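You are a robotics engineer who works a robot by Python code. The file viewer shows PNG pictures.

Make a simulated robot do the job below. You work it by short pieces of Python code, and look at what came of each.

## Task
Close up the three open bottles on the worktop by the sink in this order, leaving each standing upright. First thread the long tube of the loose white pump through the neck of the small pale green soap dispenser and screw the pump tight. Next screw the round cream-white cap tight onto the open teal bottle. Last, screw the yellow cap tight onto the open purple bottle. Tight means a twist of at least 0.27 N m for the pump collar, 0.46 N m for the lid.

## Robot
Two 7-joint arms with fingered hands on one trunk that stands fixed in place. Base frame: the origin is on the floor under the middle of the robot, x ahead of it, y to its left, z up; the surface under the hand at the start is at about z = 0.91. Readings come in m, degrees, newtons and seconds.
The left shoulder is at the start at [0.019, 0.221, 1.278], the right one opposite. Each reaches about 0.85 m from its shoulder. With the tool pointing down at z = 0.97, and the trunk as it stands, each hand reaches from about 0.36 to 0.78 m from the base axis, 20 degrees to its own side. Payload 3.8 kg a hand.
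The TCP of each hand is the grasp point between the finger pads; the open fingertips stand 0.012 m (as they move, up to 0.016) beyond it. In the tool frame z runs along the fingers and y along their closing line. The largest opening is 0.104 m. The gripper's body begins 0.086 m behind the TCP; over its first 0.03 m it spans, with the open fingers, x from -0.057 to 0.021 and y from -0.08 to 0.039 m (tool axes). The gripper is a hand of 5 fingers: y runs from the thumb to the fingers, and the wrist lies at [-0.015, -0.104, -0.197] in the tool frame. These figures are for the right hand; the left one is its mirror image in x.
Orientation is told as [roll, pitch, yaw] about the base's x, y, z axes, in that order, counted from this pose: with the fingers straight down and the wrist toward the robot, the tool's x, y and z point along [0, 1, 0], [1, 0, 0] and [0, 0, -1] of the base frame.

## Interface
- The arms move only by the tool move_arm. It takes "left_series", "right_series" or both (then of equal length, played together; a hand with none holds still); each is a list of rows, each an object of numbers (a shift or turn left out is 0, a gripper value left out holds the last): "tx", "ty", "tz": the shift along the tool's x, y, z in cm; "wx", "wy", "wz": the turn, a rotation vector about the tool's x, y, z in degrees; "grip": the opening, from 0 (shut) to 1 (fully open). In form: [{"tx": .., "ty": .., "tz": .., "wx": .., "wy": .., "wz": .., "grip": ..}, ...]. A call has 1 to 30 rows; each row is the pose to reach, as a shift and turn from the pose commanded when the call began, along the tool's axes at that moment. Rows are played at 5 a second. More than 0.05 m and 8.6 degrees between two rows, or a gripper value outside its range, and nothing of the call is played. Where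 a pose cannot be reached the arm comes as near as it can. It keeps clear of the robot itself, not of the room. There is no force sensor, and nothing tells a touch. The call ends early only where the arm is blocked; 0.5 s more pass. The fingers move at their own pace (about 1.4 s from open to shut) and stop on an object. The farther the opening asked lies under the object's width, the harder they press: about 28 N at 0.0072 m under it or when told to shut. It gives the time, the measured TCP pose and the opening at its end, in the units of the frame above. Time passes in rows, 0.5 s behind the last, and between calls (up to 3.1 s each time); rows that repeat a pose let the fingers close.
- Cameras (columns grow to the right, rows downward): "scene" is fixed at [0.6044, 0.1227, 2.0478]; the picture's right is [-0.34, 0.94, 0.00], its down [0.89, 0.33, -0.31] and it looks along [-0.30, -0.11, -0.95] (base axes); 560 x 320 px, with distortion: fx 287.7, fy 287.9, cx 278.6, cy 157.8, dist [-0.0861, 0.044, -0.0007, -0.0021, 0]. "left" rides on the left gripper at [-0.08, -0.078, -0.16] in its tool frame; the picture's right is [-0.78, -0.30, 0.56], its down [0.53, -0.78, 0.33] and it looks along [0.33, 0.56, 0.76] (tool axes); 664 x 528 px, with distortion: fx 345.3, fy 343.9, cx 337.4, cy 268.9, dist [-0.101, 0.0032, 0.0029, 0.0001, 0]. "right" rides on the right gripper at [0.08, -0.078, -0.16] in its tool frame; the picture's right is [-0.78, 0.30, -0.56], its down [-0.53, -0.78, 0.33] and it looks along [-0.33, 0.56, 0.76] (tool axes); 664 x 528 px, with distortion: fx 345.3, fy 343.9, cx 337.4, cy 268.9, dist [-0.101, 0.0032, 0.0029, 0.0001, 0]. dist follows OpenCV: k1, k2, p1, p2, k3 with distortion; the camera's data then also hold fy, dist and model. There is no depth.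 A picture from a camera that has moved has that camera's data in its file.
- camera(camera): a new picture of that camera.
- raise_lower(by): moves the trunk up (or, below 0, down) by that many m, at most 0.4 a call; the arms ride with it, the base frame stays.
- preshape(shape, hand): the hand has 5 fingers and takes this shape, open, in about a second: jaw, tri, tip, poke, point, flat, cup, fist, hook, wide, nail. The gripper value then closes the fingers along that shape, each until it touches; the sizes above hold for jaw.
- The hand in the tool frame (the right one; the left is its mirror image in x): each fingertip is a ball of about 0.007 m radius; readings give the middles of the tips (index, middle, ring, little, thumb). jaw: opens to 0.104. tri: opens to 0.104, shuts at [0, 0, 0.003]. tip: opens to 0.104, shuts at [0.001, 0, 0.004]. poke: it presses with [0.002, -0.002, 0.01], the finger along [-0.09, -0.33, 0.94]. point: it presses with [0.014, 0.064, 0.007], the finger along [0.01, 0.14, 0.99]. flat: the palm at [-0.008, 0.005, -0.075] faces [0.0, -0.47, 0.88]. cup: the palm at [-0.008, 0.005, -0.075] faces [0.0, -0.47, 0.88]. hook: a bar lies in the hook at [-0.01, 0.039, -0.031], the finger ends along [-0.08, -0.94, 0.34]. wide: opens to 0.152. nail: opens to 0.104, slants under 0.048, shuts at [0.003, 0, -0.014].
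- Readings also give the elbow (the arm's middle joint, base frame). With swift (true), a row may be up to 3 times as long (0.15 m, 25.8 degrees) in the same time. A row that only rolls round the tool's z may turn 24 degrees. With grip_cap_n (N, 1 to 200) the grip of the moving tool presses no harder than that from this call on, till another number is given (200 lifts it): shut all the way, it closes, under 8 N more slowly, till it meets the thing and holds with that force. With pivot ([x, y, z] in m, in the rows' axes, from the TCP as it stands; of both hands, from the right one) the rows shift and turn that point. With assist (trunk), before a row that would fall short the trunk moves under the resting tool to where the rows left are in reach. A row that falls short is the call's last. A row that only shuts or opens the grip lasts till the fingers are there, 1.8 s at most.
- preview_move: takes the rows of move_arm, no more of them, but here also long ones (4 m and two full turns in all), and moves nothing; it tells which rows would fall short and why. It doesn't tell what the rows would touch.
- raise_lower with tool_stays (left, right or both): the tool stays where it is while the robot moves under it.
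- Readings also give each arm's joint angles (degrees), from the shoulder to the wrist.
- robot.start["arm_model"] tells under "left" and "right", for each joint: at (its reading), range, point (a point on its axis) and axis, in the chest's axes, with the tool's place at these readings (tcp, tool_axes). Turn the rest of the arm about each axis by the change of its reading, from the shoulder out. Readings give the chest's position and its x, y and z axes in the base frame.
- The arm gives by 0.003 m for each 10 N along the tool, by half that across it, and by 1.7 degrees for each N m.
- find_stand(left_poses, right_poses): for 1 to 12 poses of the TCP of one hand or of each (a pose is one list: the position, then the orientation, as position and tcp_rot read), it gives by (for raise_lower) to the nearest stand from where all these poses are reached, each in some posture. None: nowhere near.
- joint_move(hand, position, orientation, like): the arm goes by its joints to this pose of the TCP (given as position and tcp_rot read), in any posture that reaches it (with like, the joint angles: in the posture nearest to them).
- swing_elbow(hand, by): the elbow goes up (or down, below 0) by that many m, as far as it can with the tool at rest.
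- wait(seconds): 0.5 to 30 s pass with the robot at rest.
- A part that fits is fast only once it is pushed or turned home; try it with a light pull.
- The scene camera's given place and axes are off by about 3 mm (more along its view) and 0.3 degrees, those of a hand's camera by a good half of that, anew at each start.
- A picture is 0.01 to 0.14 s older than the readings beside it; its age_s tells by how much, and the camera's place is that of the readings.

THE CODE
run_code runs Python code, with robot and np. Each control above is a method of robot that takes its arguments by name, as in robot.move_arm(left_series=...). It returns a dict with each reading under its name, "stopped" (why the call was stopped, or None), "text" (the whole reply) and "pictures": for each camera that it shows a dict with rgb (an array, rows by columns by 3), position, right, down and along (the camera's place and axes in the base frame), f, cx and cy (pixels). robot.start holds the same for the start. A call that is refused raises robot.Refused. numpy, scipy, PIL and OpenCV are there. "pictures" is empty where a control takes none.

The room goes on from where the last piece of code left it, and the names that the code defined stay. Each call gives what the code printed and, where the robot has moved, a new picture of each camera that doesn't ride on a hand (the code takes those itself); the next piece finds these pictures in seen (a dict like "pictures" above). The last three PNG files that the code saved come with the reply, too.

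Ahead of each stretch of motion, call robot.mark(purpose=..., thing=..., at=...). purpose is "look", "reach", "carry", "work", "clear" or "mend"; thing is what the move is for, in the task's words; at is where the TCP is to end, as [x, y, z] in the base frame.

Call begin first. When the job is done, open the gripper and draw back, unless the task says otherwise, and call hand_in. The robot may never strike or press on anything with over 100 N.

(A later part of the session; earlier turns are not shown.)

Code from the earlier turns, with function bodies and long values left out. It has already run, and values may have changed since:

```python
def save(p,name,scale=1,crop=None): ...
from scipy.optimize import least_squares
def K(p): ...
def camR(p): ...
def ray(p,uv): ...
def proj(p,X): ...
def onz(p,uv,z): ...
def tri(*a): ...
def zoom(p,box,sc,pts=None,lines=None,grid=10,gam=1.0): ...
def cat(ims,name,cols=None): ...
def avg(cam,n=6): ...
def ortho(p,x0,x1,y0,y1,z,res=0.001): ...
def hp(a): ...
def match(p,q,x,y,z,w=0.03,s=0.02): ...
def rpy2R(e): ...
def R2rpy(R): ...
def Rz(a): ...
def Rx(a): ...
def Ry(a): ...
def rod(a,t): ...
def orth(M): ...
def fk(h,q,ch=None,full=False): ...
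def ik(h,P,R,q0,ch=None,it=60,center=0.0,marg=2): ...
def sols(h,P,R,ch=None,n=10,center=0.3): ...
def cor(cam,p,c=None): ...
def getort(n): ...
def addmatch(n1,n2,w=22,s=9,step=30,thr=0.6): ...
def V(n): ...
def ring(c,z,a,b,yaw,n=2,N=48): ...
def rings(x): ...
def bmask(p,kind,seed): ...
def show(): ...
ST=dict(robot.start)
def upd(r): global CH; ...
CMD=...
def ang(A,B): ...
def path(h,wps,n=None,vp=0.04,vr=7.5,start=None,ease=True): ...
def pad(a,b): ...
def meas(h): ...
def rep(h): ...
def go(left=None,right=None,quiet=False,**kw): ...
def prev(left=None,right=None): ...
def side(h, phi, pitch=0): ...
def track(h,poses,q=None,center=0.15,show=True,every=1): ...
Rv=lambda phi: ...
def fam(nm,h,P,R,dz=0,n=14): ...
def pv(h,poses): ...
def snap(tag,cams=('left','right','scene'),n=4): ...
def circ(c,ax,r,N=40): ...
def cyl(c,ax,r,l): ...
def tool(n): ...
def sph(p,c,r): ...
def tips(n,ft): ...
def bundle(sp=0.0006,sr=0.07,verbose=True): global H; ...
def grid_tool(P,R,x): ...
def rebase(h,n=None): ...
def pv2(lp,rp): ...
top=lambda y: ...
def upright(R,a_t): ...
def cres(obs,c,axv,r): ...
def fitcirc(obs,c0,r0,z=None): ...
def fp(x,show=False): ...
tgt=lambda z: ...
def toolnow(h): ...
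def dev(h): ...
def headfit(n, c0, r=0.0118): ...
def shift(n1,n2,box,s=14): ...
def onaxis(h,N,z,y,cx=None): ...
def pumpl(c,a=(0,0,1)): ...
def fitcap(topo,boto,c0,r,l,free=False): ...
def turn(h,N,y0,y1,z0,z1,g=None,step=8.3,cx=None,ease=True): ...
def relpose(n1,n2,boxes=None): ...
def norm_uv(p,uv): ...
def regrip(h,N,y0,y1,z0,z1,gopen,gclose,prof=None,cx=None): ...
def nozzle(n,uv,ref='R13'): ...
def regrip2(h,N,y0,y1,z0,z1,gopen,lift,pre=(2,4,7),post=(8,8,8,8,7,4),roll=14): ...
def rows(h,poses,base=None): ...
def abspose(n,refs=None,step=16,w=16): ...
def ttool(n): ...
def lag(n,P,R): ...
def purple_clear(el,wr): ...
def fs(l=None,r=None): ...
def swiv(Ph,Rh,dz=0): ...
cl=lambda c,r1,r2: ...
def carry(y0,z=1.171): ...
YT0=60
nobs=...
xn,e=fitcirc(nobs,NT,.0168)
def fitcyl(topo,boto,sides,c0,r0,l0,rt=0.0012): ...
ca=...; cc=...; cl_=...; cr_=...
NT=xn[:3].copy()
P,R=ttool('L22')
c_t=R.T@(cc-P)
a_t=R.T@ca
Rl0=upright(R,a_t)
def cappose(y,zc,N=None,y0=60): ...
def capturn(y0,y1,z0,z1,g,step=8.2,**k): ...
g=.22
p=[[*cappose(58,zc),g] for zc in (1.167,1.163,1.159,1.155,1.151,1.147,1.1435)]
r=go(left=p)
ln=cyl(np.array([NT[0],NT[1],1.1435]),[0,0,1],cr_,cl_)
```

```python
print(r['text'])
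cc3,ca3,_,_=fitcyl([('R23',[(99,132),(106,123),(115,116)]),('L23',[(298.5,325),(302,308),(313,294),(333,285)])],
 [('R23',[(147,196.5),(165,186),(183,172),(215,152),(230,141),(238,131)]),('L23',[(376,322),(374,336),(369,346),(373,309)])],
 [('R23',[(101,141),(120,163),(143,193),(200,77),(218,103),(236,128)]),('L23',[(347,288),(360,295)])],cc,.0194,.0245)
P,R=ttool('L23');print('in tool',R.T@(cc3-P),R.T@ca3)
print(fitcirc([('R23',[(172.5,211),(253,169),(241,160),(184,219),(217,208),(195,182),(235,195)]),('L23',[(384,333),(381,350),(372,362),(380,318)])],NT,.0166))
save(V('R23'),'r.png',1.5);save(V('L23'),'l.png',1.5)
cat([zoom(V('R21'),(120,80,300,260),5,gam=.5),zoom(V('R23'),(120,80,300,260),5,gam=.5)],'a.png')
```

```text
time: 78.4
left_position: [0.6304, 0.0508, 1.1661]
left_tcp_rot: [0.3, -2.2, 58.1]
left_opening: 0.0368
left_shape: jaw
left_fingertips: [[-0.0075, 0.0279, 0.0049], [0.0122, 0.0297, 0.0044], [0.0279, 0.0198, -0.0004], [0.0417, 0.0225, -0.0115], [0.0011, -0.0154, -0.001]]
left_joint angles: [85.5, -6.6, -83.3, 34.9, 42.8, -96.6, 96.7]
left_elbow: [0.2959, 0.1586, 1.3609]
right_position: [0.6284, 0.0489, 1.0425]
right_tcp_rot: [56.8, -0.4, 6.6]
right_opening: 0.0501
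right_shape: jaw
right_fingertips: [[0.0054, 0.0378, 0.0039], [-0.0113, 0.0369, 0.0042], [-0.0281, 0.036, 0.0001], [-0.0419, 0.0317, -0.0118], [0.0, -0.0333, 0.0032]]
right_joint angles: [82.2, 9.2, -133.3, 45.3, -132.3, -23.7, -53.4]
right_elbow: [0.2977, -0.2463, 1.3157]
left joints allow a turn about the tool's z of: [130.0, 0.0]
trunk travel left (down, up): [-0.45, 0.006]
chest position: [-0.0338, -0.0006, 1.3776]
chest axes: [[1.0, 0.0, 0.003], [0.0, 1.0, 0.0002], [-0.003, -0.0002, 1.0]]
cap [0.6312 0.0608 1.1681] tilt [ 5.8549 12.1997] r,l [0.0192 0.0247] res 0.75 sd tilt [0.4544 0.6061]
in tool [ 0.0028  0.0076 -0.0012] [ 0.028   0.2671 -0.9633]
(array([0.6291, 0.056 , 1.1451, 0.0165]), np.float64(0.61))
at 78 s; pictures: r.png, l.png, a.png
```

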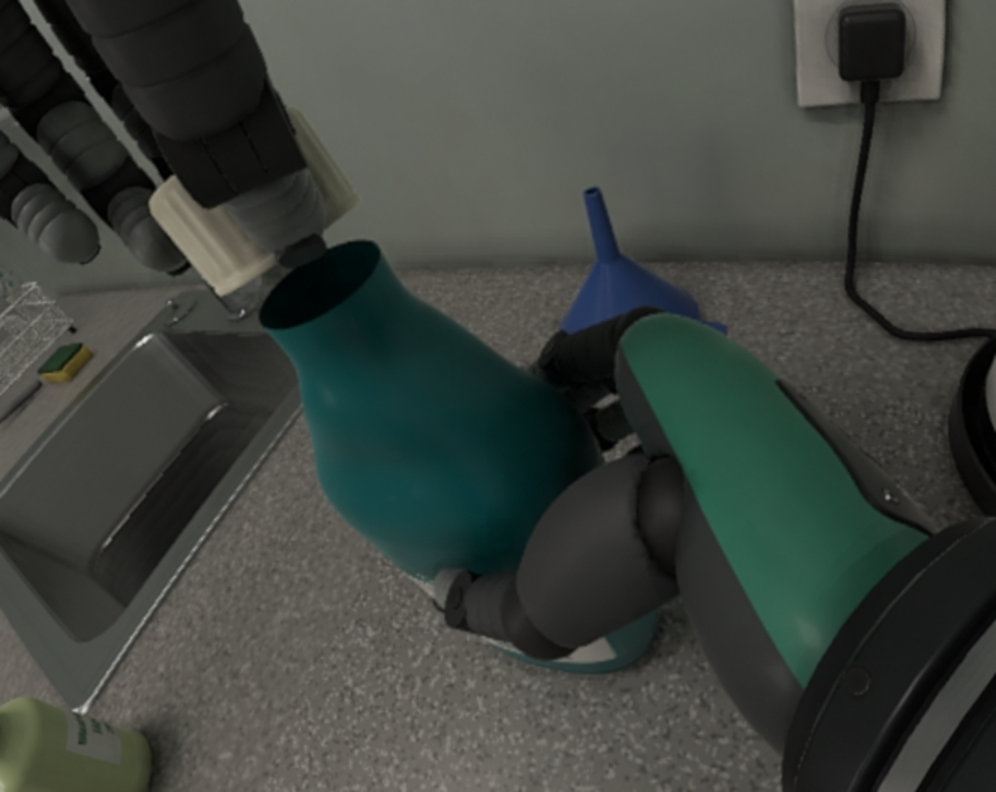

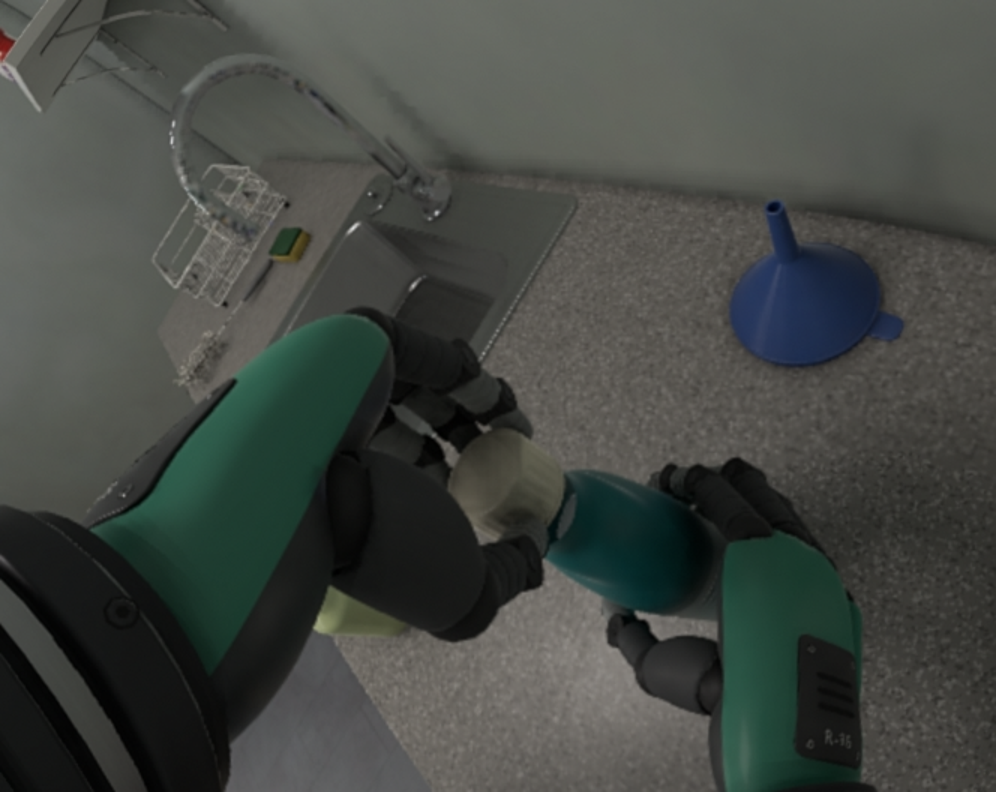

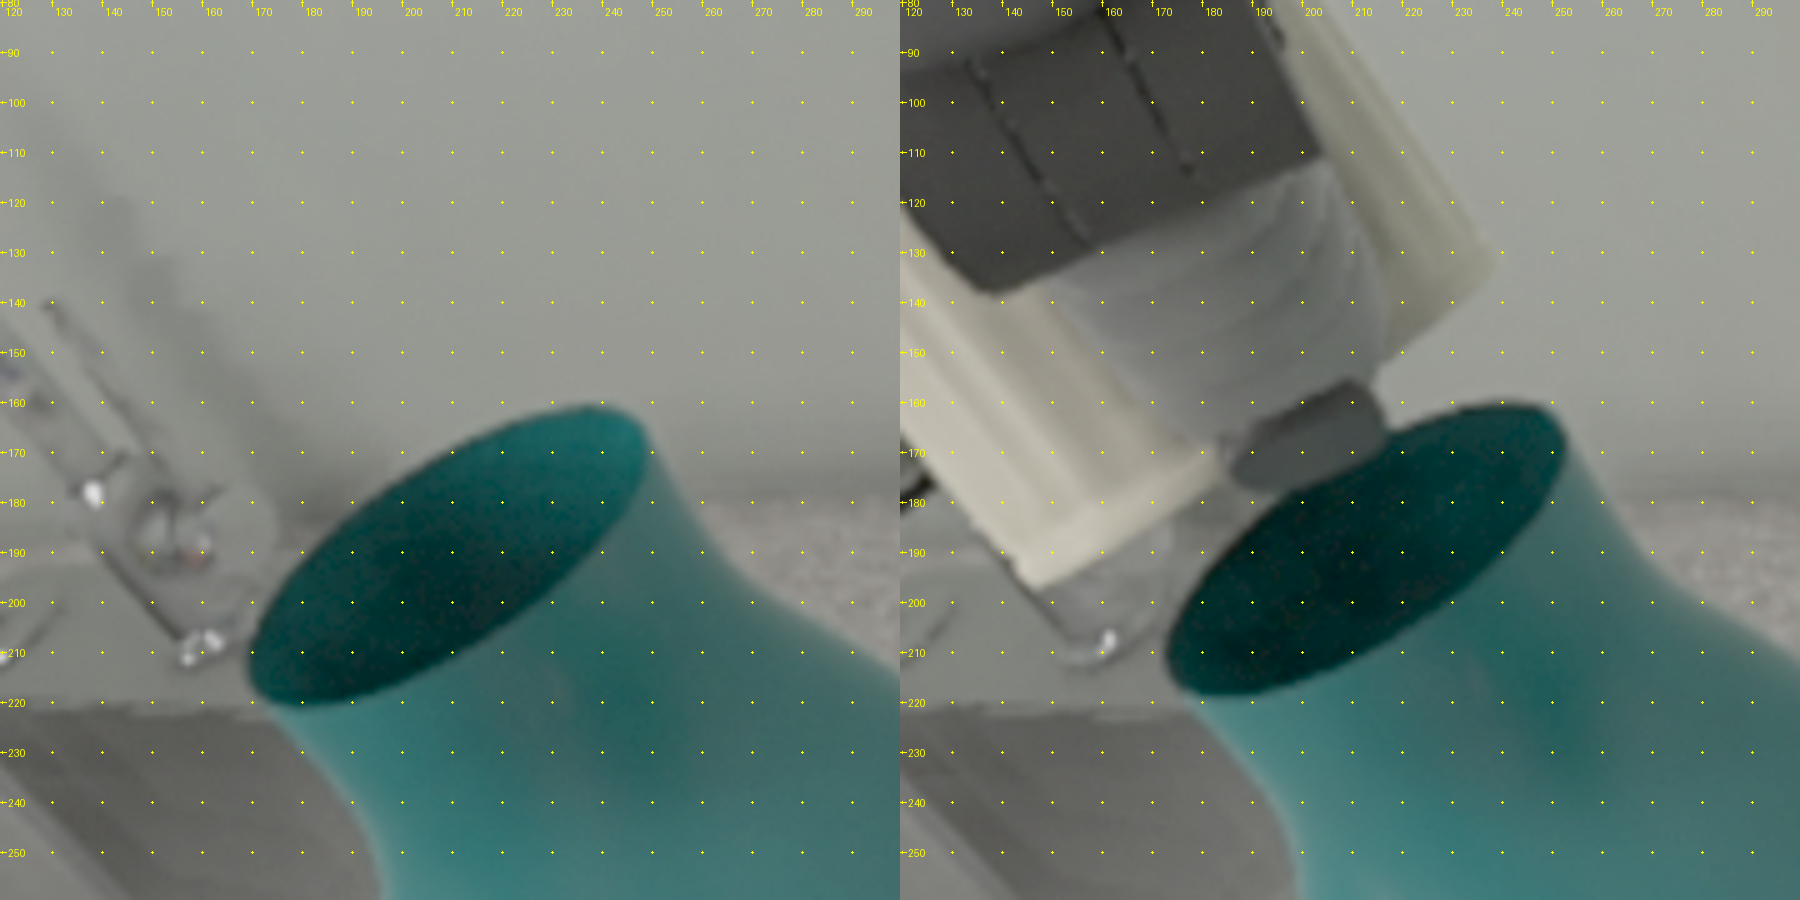

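```python
robot.mark(purpose='mend',thing='cream-white cap',at=[0.631,0.054,1.19])
P,R,g=CMD['left']
r=go(left=[[P+[0,0,d],R,g] for d in (.015,.03,.04,.043)]);print(r['left_fingertips']);rep('right')
snap('24',('left','right'),n=4)
lag('L24',*CMD['left'][:2]);lag('R24',*CMD['right'][:2]);print(relpose('R21','R24'))
ln=[circ(NT,[0,0,1],.0166)]
cat([zoom(V('L24'),(280,270,440,420),5.5,gam=.8,lines=ln),zoom(V('R24'),(30,0,270,230),4.2,lines=ln,gam=.8)],'a.png')
```

```text
t 79.7 chest [-0.0293, -0.001, 1.3779]
left pos [0.6298 0.053  1.187 ] rot [1.2, -2.1, 58.0] err mm [-1.2 -1.5 -3.4] err deg(base) [-0.07  0.31 -0.06] open 0.0304 
   q [87.3, -5.9, -81.9, 36.6, 42.7, -99.3, 95.4] elbow [0.2983, 0.1606, 1.369]
[[-0.0083, 0.0267, 0.0046], [0.0122, 0.0276, 0.0047], [0.0279, 0.0198, -0.0004], [0.0417, 0.0225, -0.0115], [-0.0004, -0.0181, 0.002]]
right pos [0.6298 0.0503 1.0429] rot [56.9, -0.2, 7.0] err mm [-0.1 -2.4 -0.1] err deg(base) [-0.07 -0.21 -0.  ] open 0.0494 
   q [82.6, 9.5, -133.3, 46.1, -132.3, -23.8, -53.5] elbow [0.2972, -0.2459, 1.3207]
L24 dev mm [-0.5  -0.53 -3.71] deg [-0.03  0.13  0.01]
R24 dev mm [ 0.26 -0.85 -0.08] deg [-0.15 -0.07 -0.08]
('shift mm', array([ 0.37, -0.45, -0.27]), 'turn deg', array([-0.015,  0.136, -0.047]), 758, 0.206)
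at 80 s; pictures: scene
```

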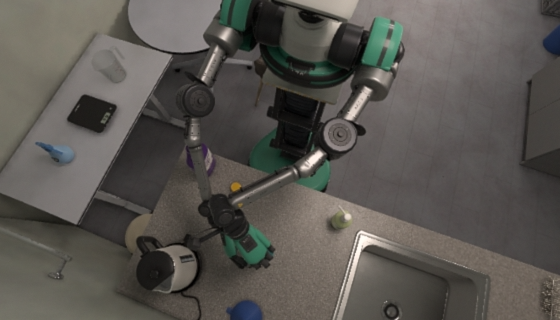

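View /workdir/runs/start0/a.png

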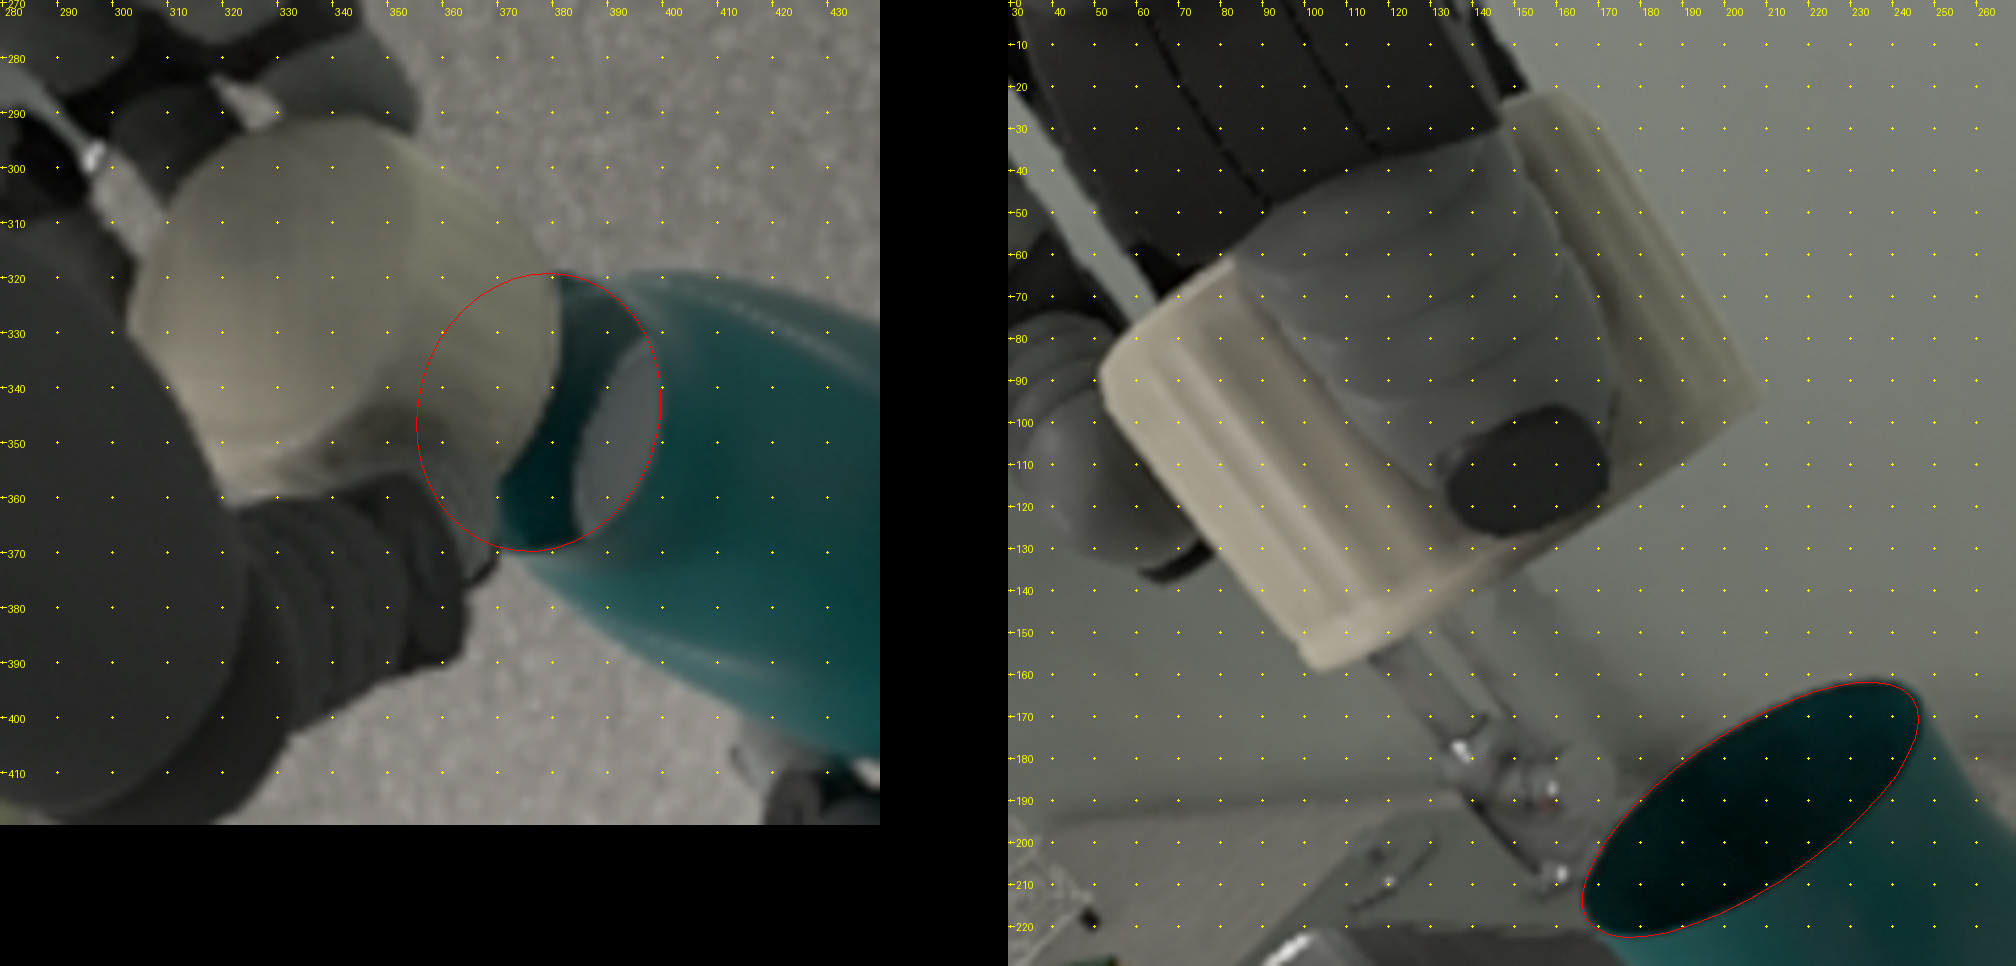

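```python
cat([zoom(V('R4'),(60,10,150,130),8,gam=.7),zoom(V('R19'),(25,0,115,120),8,gam=.7)],'b.png')
```

```text
at 80 s; pictures: b.png
```

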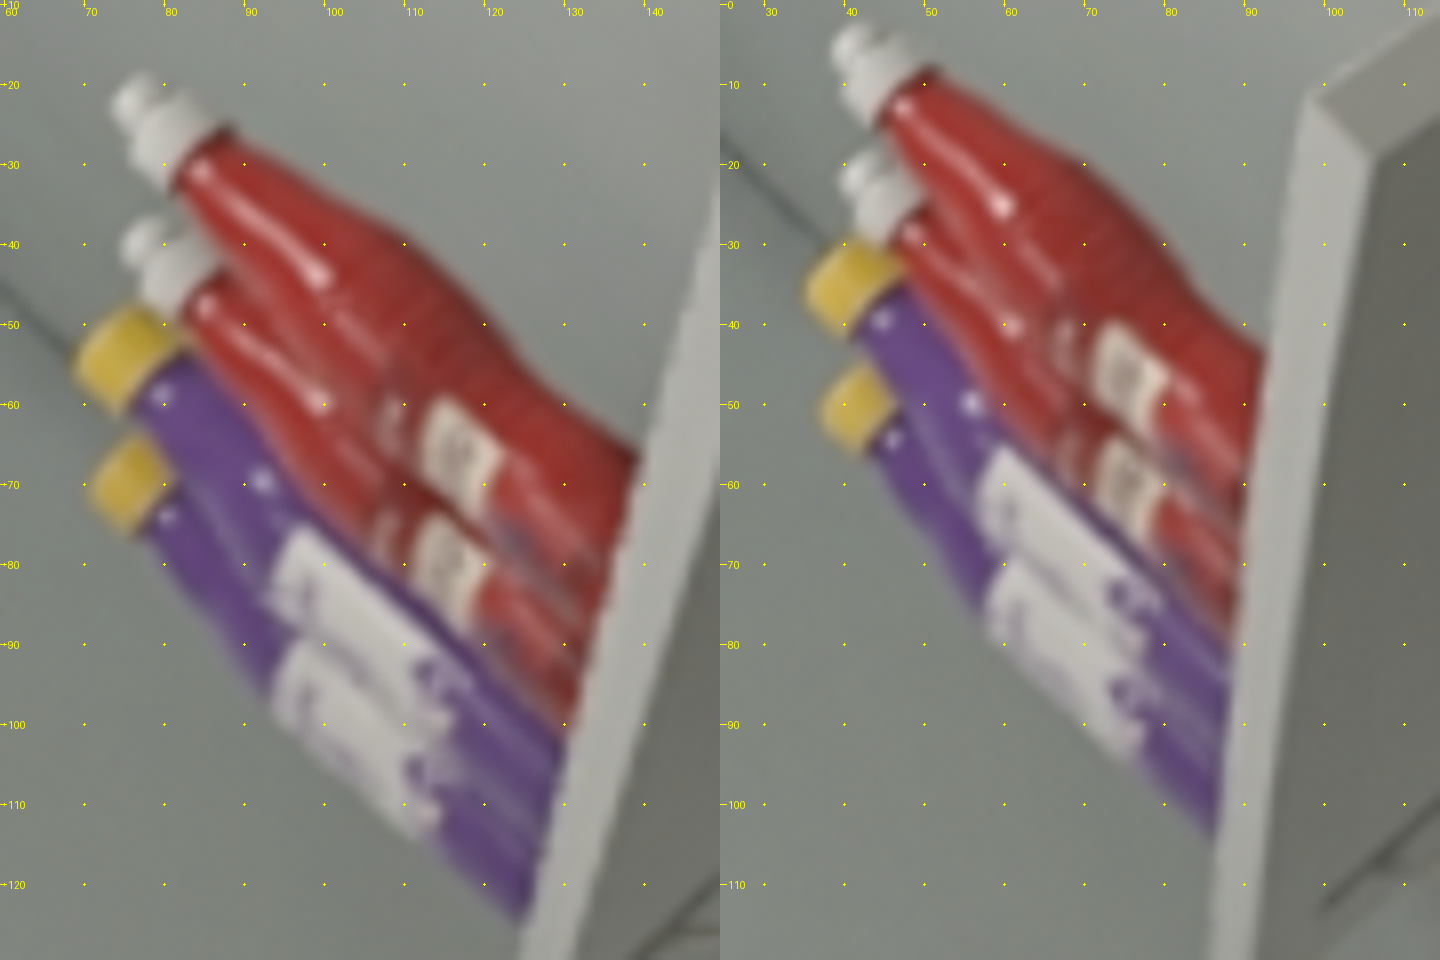

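```python
cc4,ca4,cr_,cl_=fitcyl([('R24',[(51,88),(58,78),(70,68),(82,61),(147,24),(158,21)]),('L24',[(303,328),(305,314),(312,303),(323,294),(338,290.5)])],
 [('R24',[(103,159),(120,153),(150,133),(180,114),(200,102),(209,93)]),('L24',[(381.5,326),(380,340),(375,351),(378,314)])],
 [('R24',[(53,99),(75,124),(96,148),(171,31),(188,58),(204,85)]),('L24',[(356,294),(368,302)])],cc+[0,0,.015],.0194,.0245)
P,R=ttool('L24');print('in tool',R.T@(cc4-P),R.T@ca4)
print(fitcirc([('R24',[(166,213),(246.3,170),(234,161.5),(178,222.5)]),('L24',[(399.7,342),(396,357),(386,367),(375,369.5),(394,327)])],NT,.0166))
ln=cyl(cc4,ca4,cr_,cl_)
cat([zoom(V('L24'),(280,270,440,420),5,gam=.8,lines=ln),zoom(V('R24'),(30,0,270,230),4,lines=ln,gam=.8)],'a.png')
```

```text
cap [0.6306 0.0606 1.1838] tilt [2.2717 2.7982] r,l [0.0194 0.0247] res 0.76 sd tilt [0.2445 0.3703]
in tool [0.0033 0.0055 0.0031] [ 0.0108  0.101  -0.9948]
(array([0.629 , 0.0584, 1.1441, 0.0166]), np.float64(0.18))
at 80 s; pictures: a.png
```

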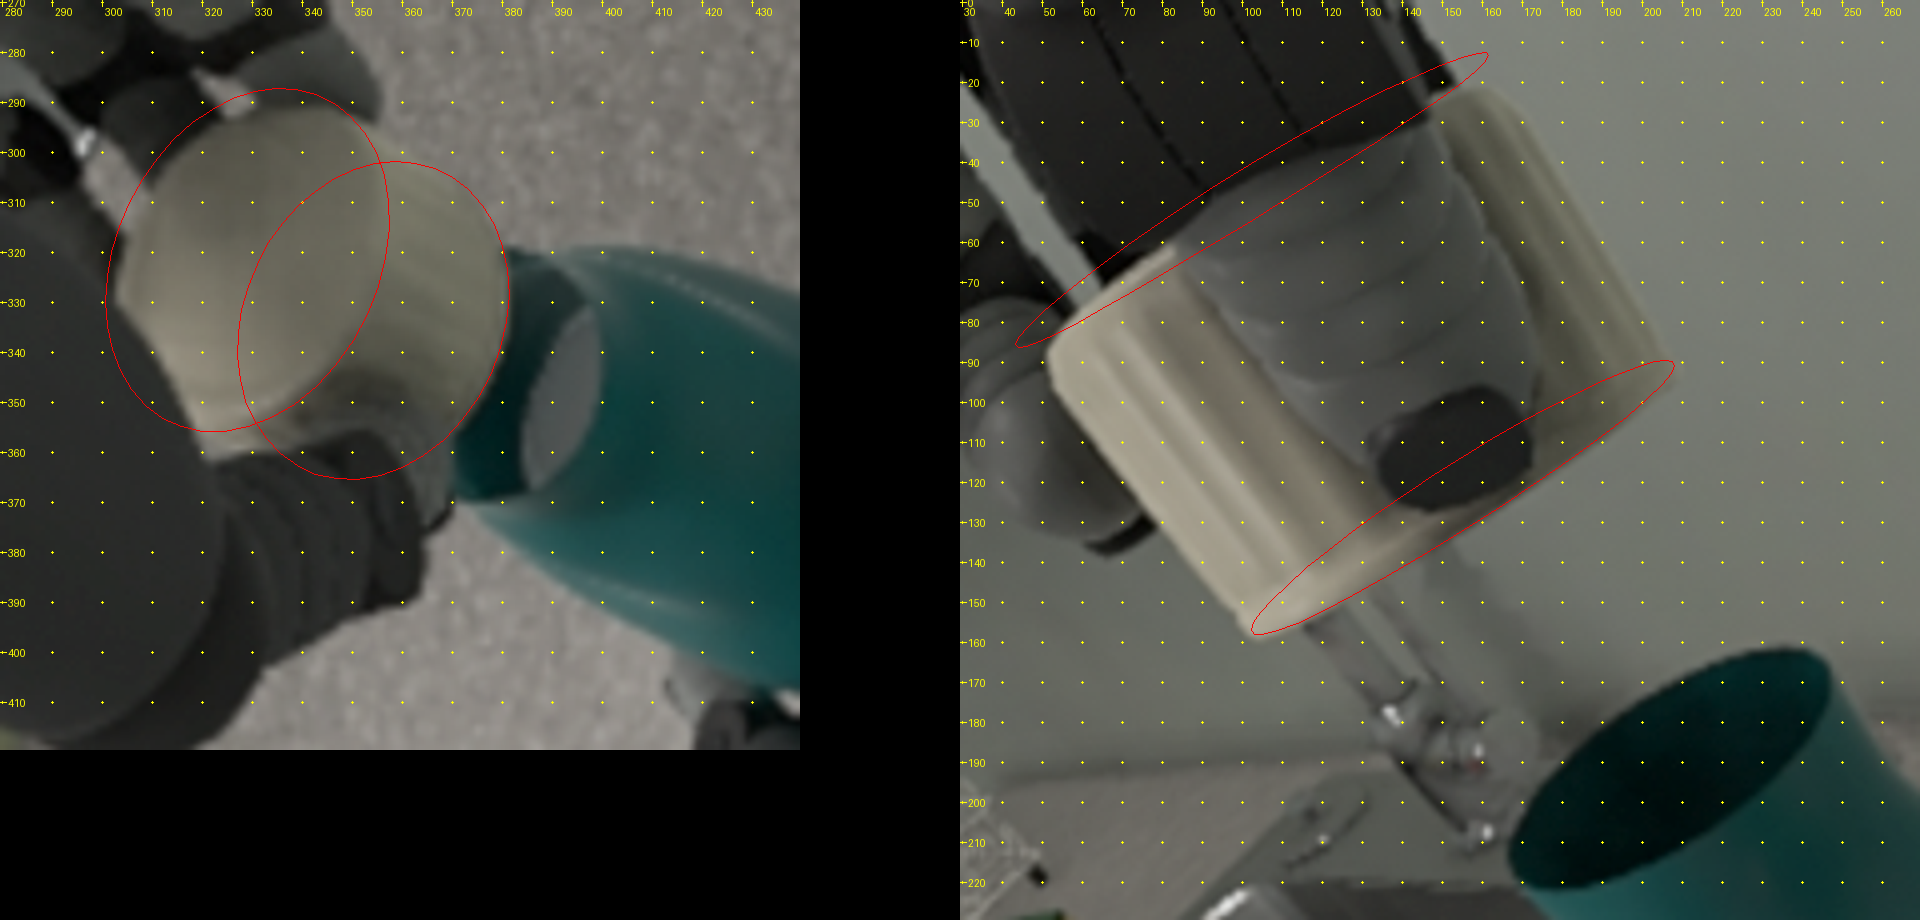

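```python
P,R=ttool('L24');c_t=R.T@(cc4-P);a_t=R.T@ca4
CMD['left'][0]=P.copy();CMD['left'][1]=R.copy()
Rl0=upright(R,a_t);NT=np.array([0.629,0.0585,1.144])
def cappose(y,zb,N=None,y0=58):
    N=NT if N is None else N
    R=Rz(y-y0)@Rl0;return np.array([N[0],N[1],zb+.0123])-R@c_t,R
Sh=fk('left',ST['left_joint angles'],None,True)[2][1]
for yy in (58,52,48,44,-60,-66,-72):
    P_,R_=cappose(yy,1.15);print(yy,np.linalg.norm(P_+R_@[.015,-.104,-.197]-Sh).round(4))
g=.22
p=path('left',[(*cappose(50,1.167),g),(*cappose(50,1.161),g)],n=4)
print(pv('left',p+[[*cappose(50,1.149),g]]+capturn(50,-66,1.149,1.147,g)))
robot.mark(purpose='carry',thing='cream-white cap',at=list(map(float,cappose(50,1.15)[0])))
r=go(left=p)
snap('25',('left','right'),n=4)
lag('L25',*CMD['left'][:2]);print(relpose('R24','R25'),'in hand',shift('L24','L25',(306,296,350,345)))
ln=cyl(np.array([NT[0],NT[1],1.161+.0123]),[0,0,1],cr_,cl_)+[circ(NT,[0,0,1],.0166)]
cat([zoom(V('L25'),(280,270,440,420),5,gam=.8,lines=ln),zoom(V('R25'),(50,10,290,240),4,lines=ln,gam=.8)],'a.png')
```

```text
58 0.6046
52 0.5914
48 0.5829
44 0.5745
-60 0.5644
-66 0.5765
-72 0.5891
every row is in reach
t 81.0 chest [-0.0293, -0.0002, 1.3793]
left pos [0.6269 0.0515 1.1773] rot [0.4, -5.5, 50.3] err mm [-0.9 -0.4  1.5] err deg(base) [-0.37  0.02  0.18] open 0.0305 
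   q [86.4, 0.5, -86.4, 49.8, 42.9, -97.0, 96.5] elbow [0.3034, 0.1945, 1.3651]
L25 dev mm [ 0.36 -0.13  0.48] deg [-0.37  0.06  0.32]
('shift mm', array([-0.05,  0.17,  0.23]), 'turn deg', array([-0.008, -0.084, -0.007]), 887, 0.057) in hand (-0.1, 0.19, 0.972)
at 81 s; pictures: scene, a.png
```

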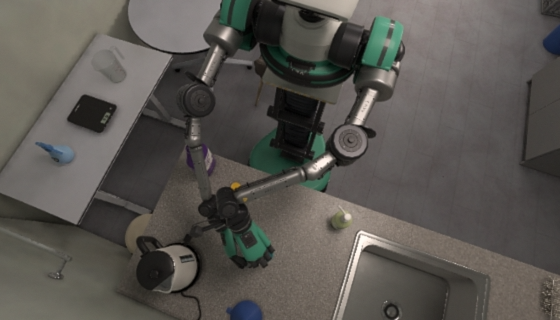

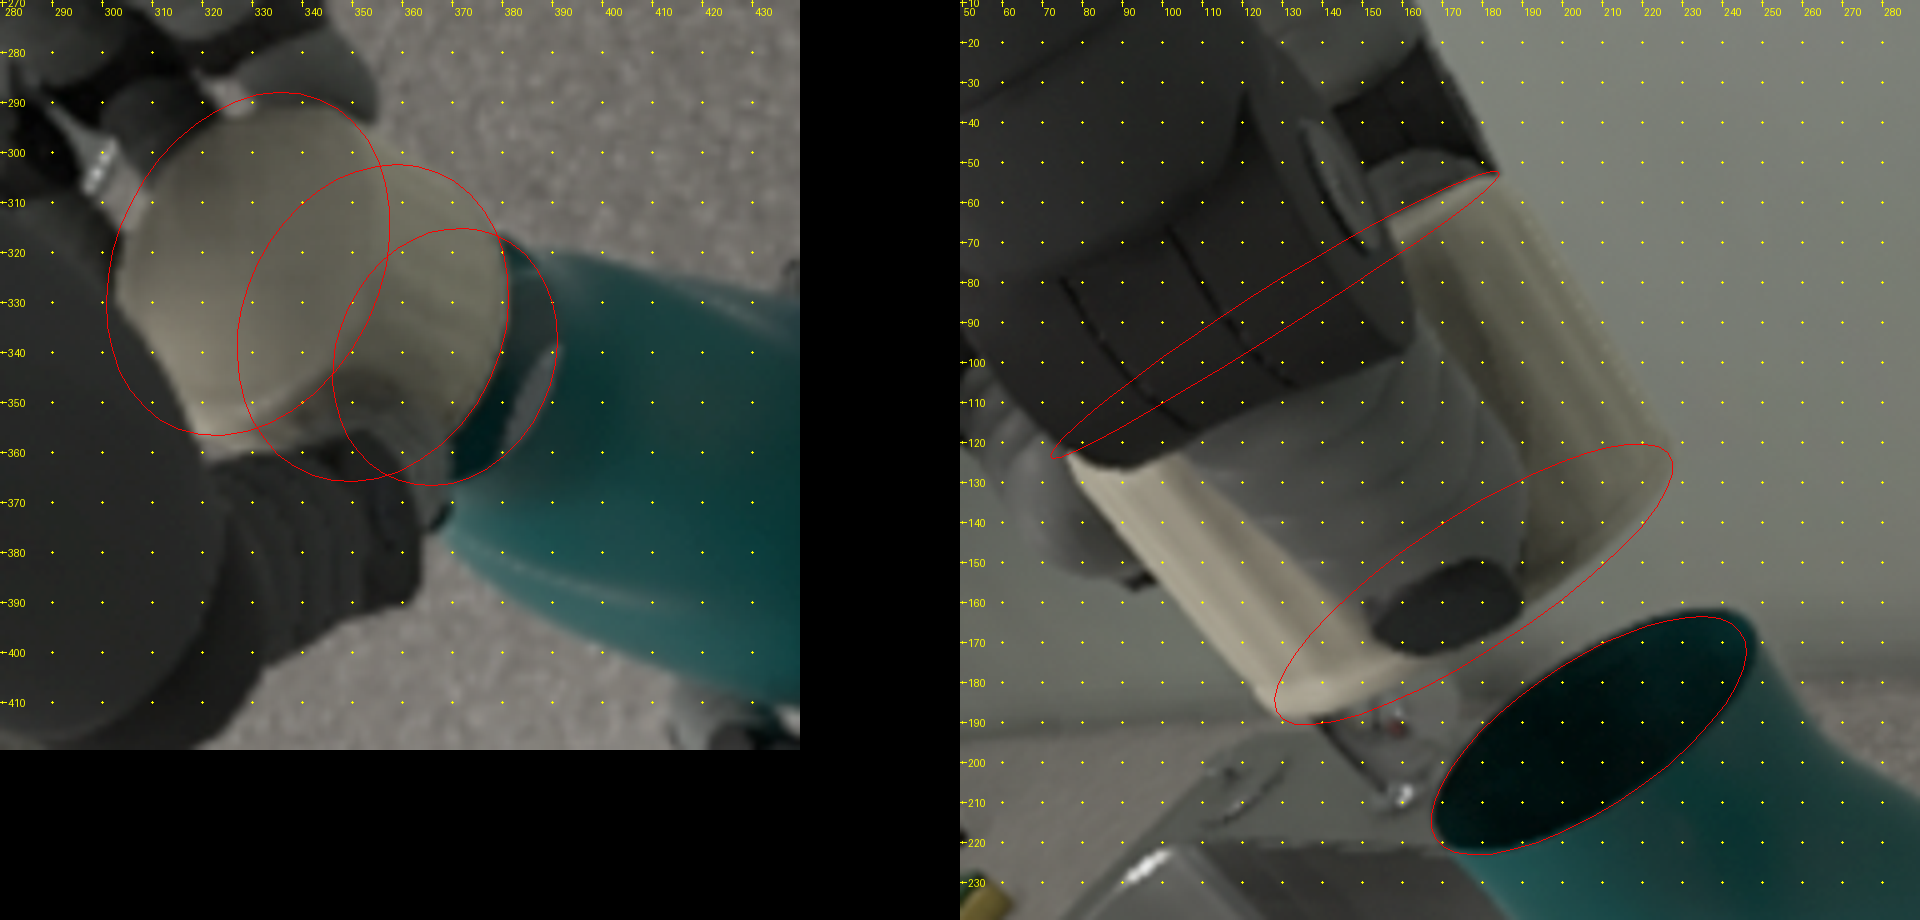

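```python
zb=1.161;k=0
for zt in (1.156,1.152,1.149,1.146):
    r=go(left=[[*cappose(50,(zb+zt)/2),g],[*cappose(50,zt),g]],quiet=True);zb=zt;k+=1
    snap(f'26_{k}',('left','right'),n=3)
    a=abspose(f'L26_{k}');d=(a[0]-CMD['left'][0])*1000
    print(zt,'dev',d.round(2),'read',((meas('left')[0]-CMD['left'][0])*1000).round(1),'in hand',shift('L25',f'L26_{k}',(306,296,350,345)),relpose('R25',f'R26_{k}'))
    if d[2]>1.7: break
abspose(f'R26_{k}')
ln=cyl(np.array([NT[0],NT[1],zb+.0123]),[0,0,1],cr_,cl_)[1:]+[circ(NT,[0,0,1],.0166)]
cat([zoom(V(f'L26_{k}'),(280,270,440,420),5,gam=.8,lines=ln),zoom(V(f'R26_{k}'),(70,30,310,260),4,lines=ln,gam=.8)],'a.png')
```

```text
1.156 dev [ 0.45 -0.22 -0.41] read [ 0.6 -1.6 -1.9] in hand (-0.31, 0.0, 0.987) ('shift mm', array([ 0.01, -0.  , -0.02]), 'turn deg', array([ 0.002, -0.001, -0.   ]), 907, 0.032)
1.152 dev [-0.05 -0.15  0.18] read [-1.2 -1.6  0.5] in hand (-0.32, 0.07, 0.986) ('shift mm', array([ 0.02, -0.01, -0.01]), 'turn deg', array([-0.008,  0.006, -0.006]), 907, 0.036)
1.149 dev [ 0.48 -0.23  0.39] read [ 0.4 -2.  -1. ] in hand (-0.29, 0.01, 0.987) ('shift mm', array([ 0.  , -0.01, -0.02]), 'turn deg', array([-0.005,  0.004,  0.001]), 907, 0.033)
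1.146 dev [ 0.64 -0.35  0.36] read [-0.2 -2.1  0.1] in hand (-0.82, -0.65, 0.981) ('shift mm', array([ 0.02, -0.  , -0.03]), 'turn deg', array([-0.007,  0.009, -0.001]), 907, 0.035)
at 84 s; pictures: scene, a.png
```

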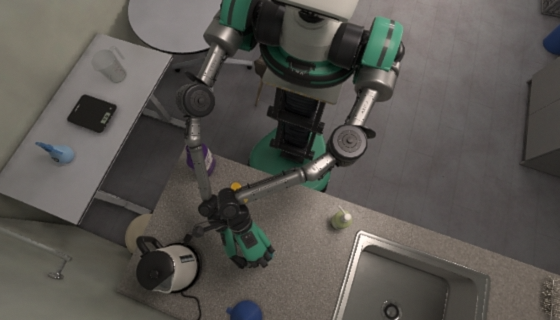

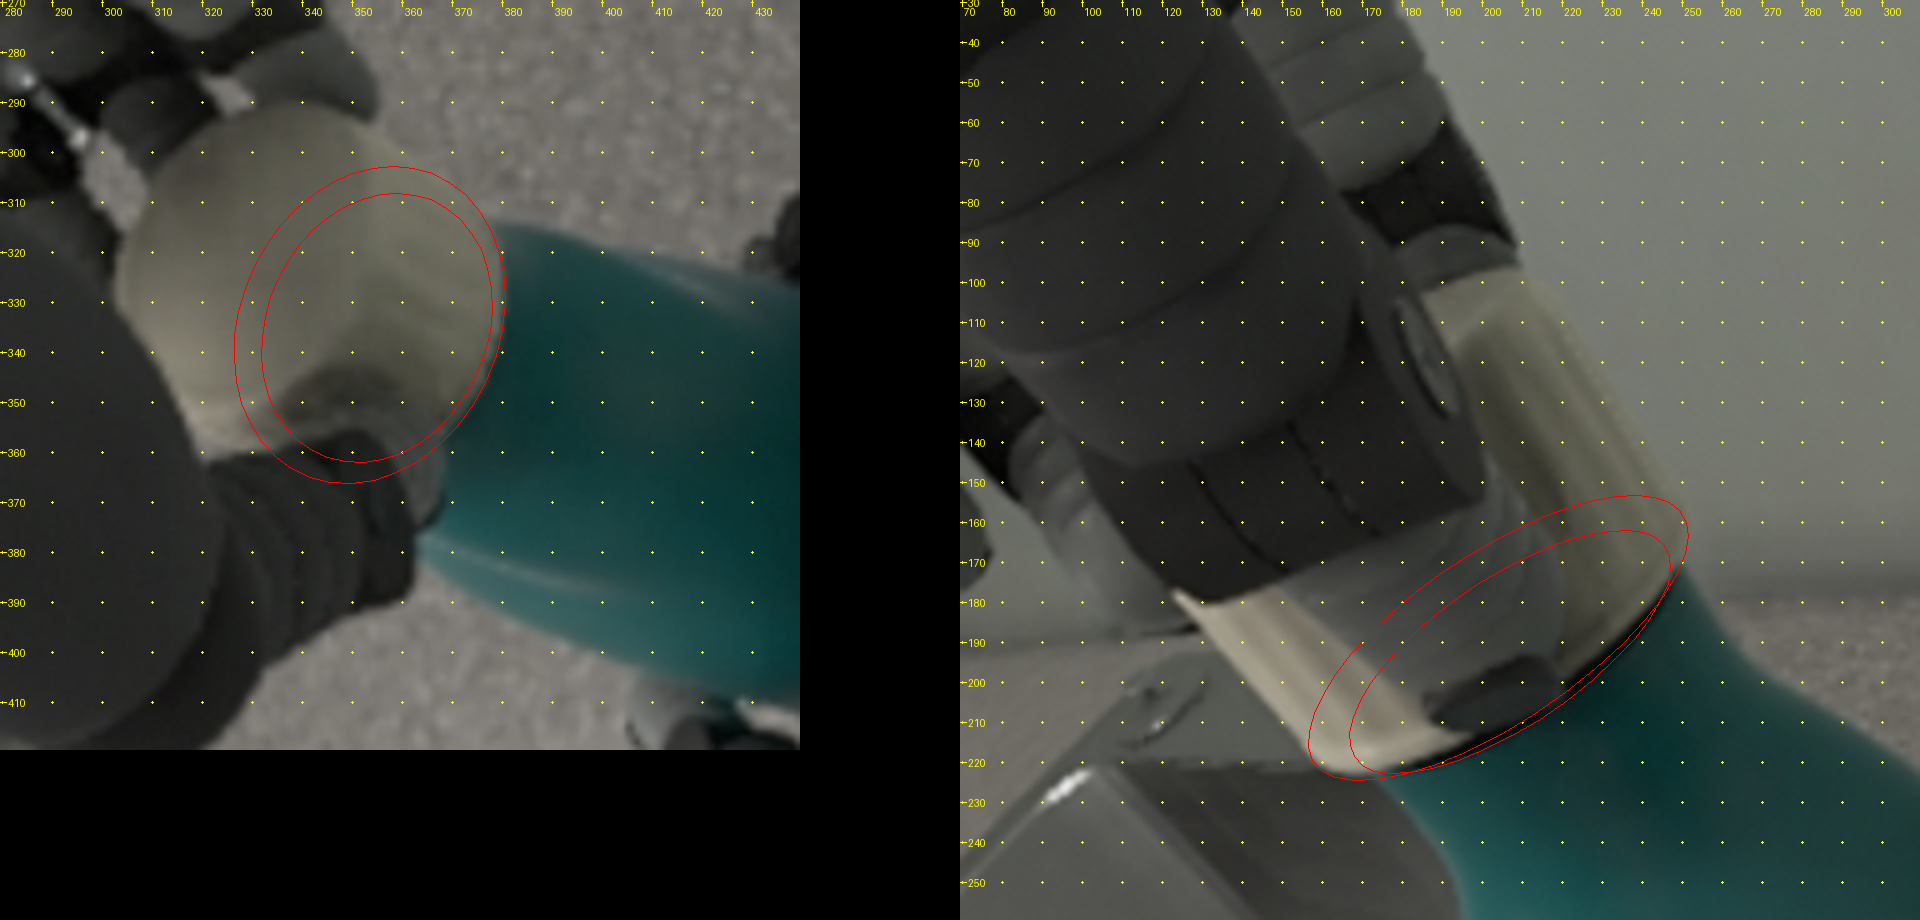

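```python
for zt in (1.1435,1.141,1.1385):
    r=go(left=[[*cappose(50,zt),g]],quiet=True);zb=zt;k+=1
    snap(f'26_{k}',('left','right'),n=3)
    a=abspose(f'L26_{k}');d=(a[0]-CMD['left'][0])*1000
    print(zt,'dev',d.round(2),'read',((meas('left')[0]-CMD['left'][0])*1000).round(1),'in hand',shift('L25',f'L26_{k}',(306,296,350,345)),relpose('R25',f'R26_{k}'),[x for x in r if 'allow' in x])
    if d[2]>1.4: break
abspose(f'R26_{k}')
ln=cyl(np.array([NT[0],NT[1],zb+.0123]),[0,0,1],cr_,cl_)[1:]
cat([zoom(V(f'L26_{k}'),(280,270,440,420),5,gam=.8,lines=ln),zoom(V(f'R26_{k}'),(70,30,310,260),4,lines=ln,gam=.8)],'a.png')
```

```text
1.1435 dev [0.45 0.12 0.5 ] read [ 0.4 -0.5  0.8] in hand (-0.93, -0.71, 0.981) ('shift mm', array([-0.02, -0.12, -0.16]), 'turn deg', array([-0.009,  0.008, -0.005]), 907, 0.051) ["left joints allow a turn about the tool's z of"]
1.141 dev [ 0.81 -0.08  0.26] read [ 1.1 -0.2 -0.1] in hand (-0.46, 0.14, 0.978) ('shift mm', array([ 0.17,  0.05, -0.15]), 'turn deg', array([-0.009,  0.036, -0.025]), 907, 0.046) ["left joints allow a turn about the tool's z of"]
1.1385 dev [ 0.47 -0.39  2.32] read [ 0.7 -0.4  2. ] in hand (-1.15, -0.84, 0.969) ('shift mm', array([-0.1 , -0.04, -0.11]), 'turn deg', array([-0.019, -0.004, -0.041]), 907, 0.052) ["left joints allow a turn about the tool's z of"]
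at 86 s; pictures: scene, a.png
```

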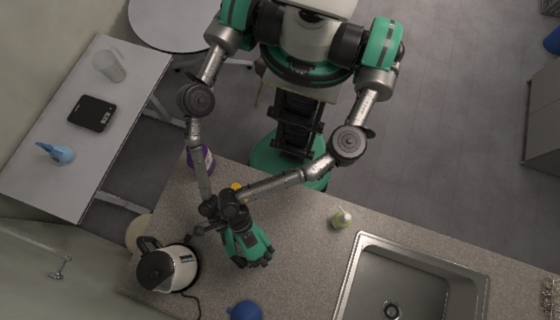

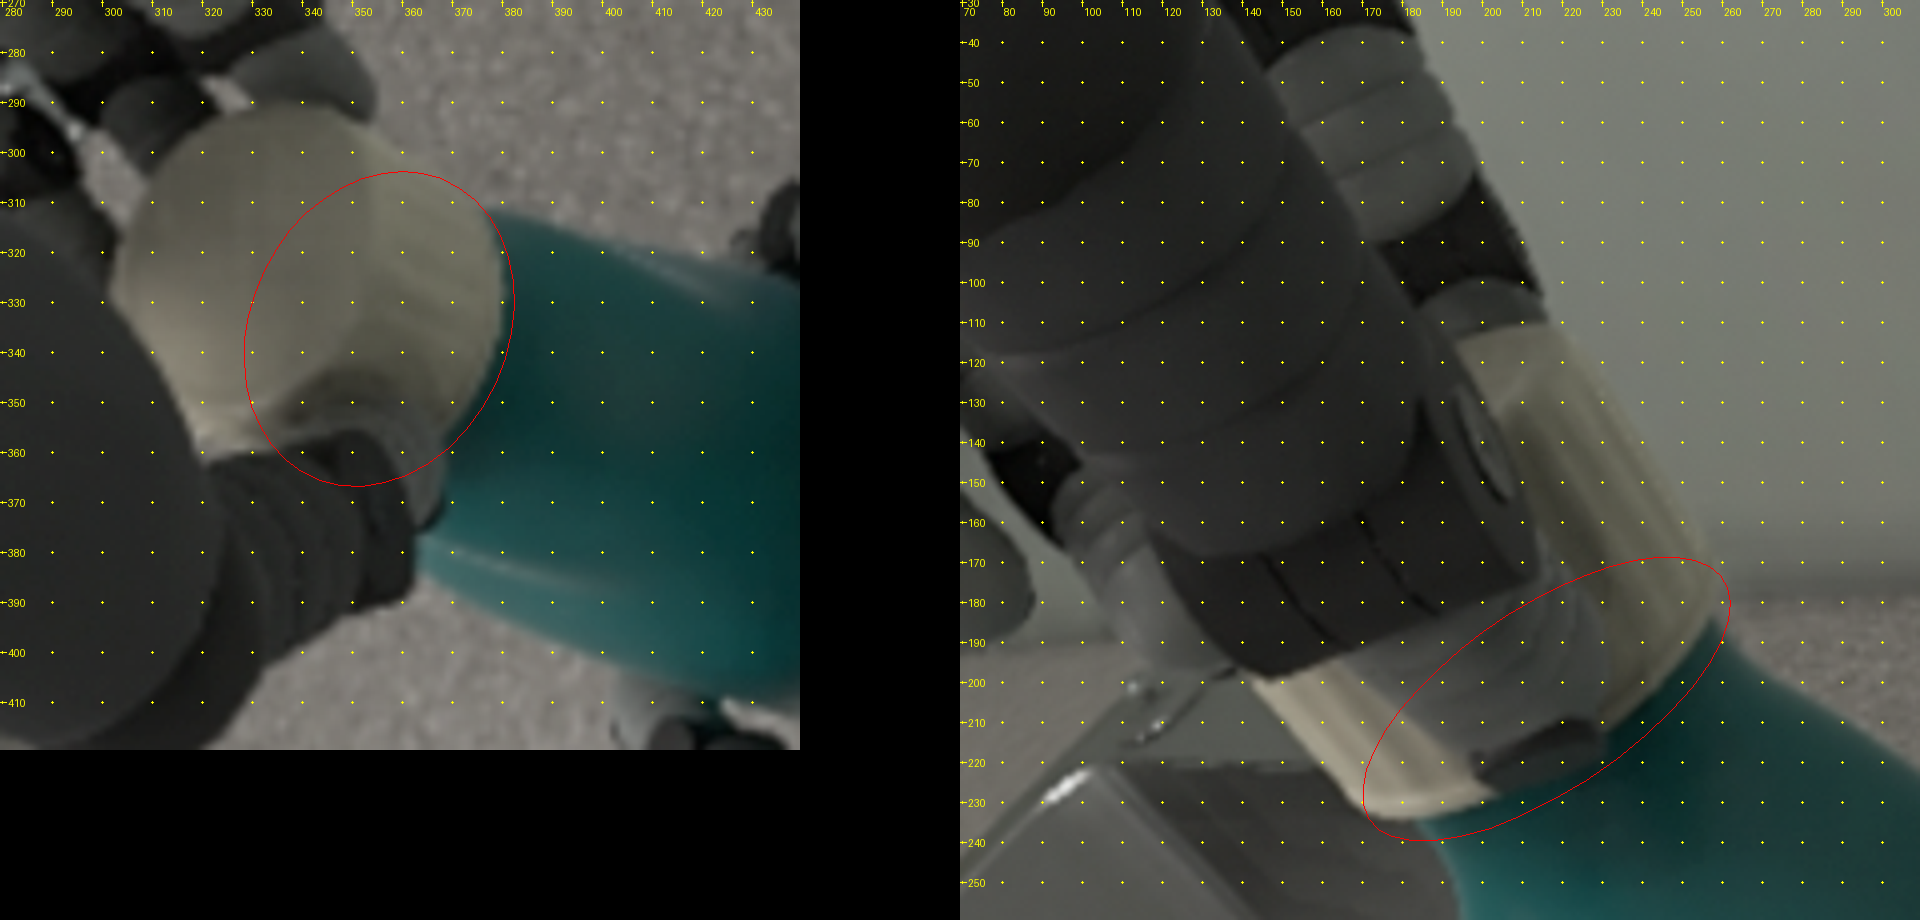

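```python
p=capturn(50,-80,1.139,1.1383,g)
t=pv('left',p);print(t,len(p))
assert 'every row' in t
robot.mark(purpose='work',thing='cream-white cap',at=list(map(float,p[-1][0])))
r=go(left=p);print(r['left_fingertips'],[(x,r[x]) for x in r if 'allow' in x])
snap('27',('left','right'),n=3)
lag('L27',*CMD['left'][:2]);print(relpose('R25','R27'),'in hand',shift('L25','L27',(306,296,350,345)))
cat([zoom(V('L27'),(280,270,440,420),5,gam=.8),zoom(V('R27'),(70,30,310,260),4,gam=.8)],'a.png')
```

```text
every row is in reach 17
t 89.9 chest [-0.0297, -0.0009, 1.379]
left pos [0.6243 0.0634 1.1547] rot [0.5, -6.6, -80.1] err mm [-0.4 -0.3  1.6] err deg(base) [-0.81 -0.02 -0.21] open 0.0304 
   q [79.8, 15.4, -70.0, 36.8, 109.3, -71.5, -66.7] elbow [0.2988, 0.2715, 1.3365]
[[-0.007, 0.0286, 0.0032], [0.012, 0.0288, 0.0045], [0.0279, 0.0198, -0.0004], [0.0417, 0.0225, -0.0115], [0.0014, -0.0172, 0.001]] [("left joints allow a turn about the tool's z of", [0.0, -150.0])]
L27 dev mm [-0.13 -0.52  1.57] deg [-0.76  0.09 -0.01]
('shift mm', array([-0.05, -0.41, -0.05]), 'turn deg', array([ 0.011, -0.002, -0.086]), 906, 0.075) in hand None
at 90 s; pictures: scene, a.png
```

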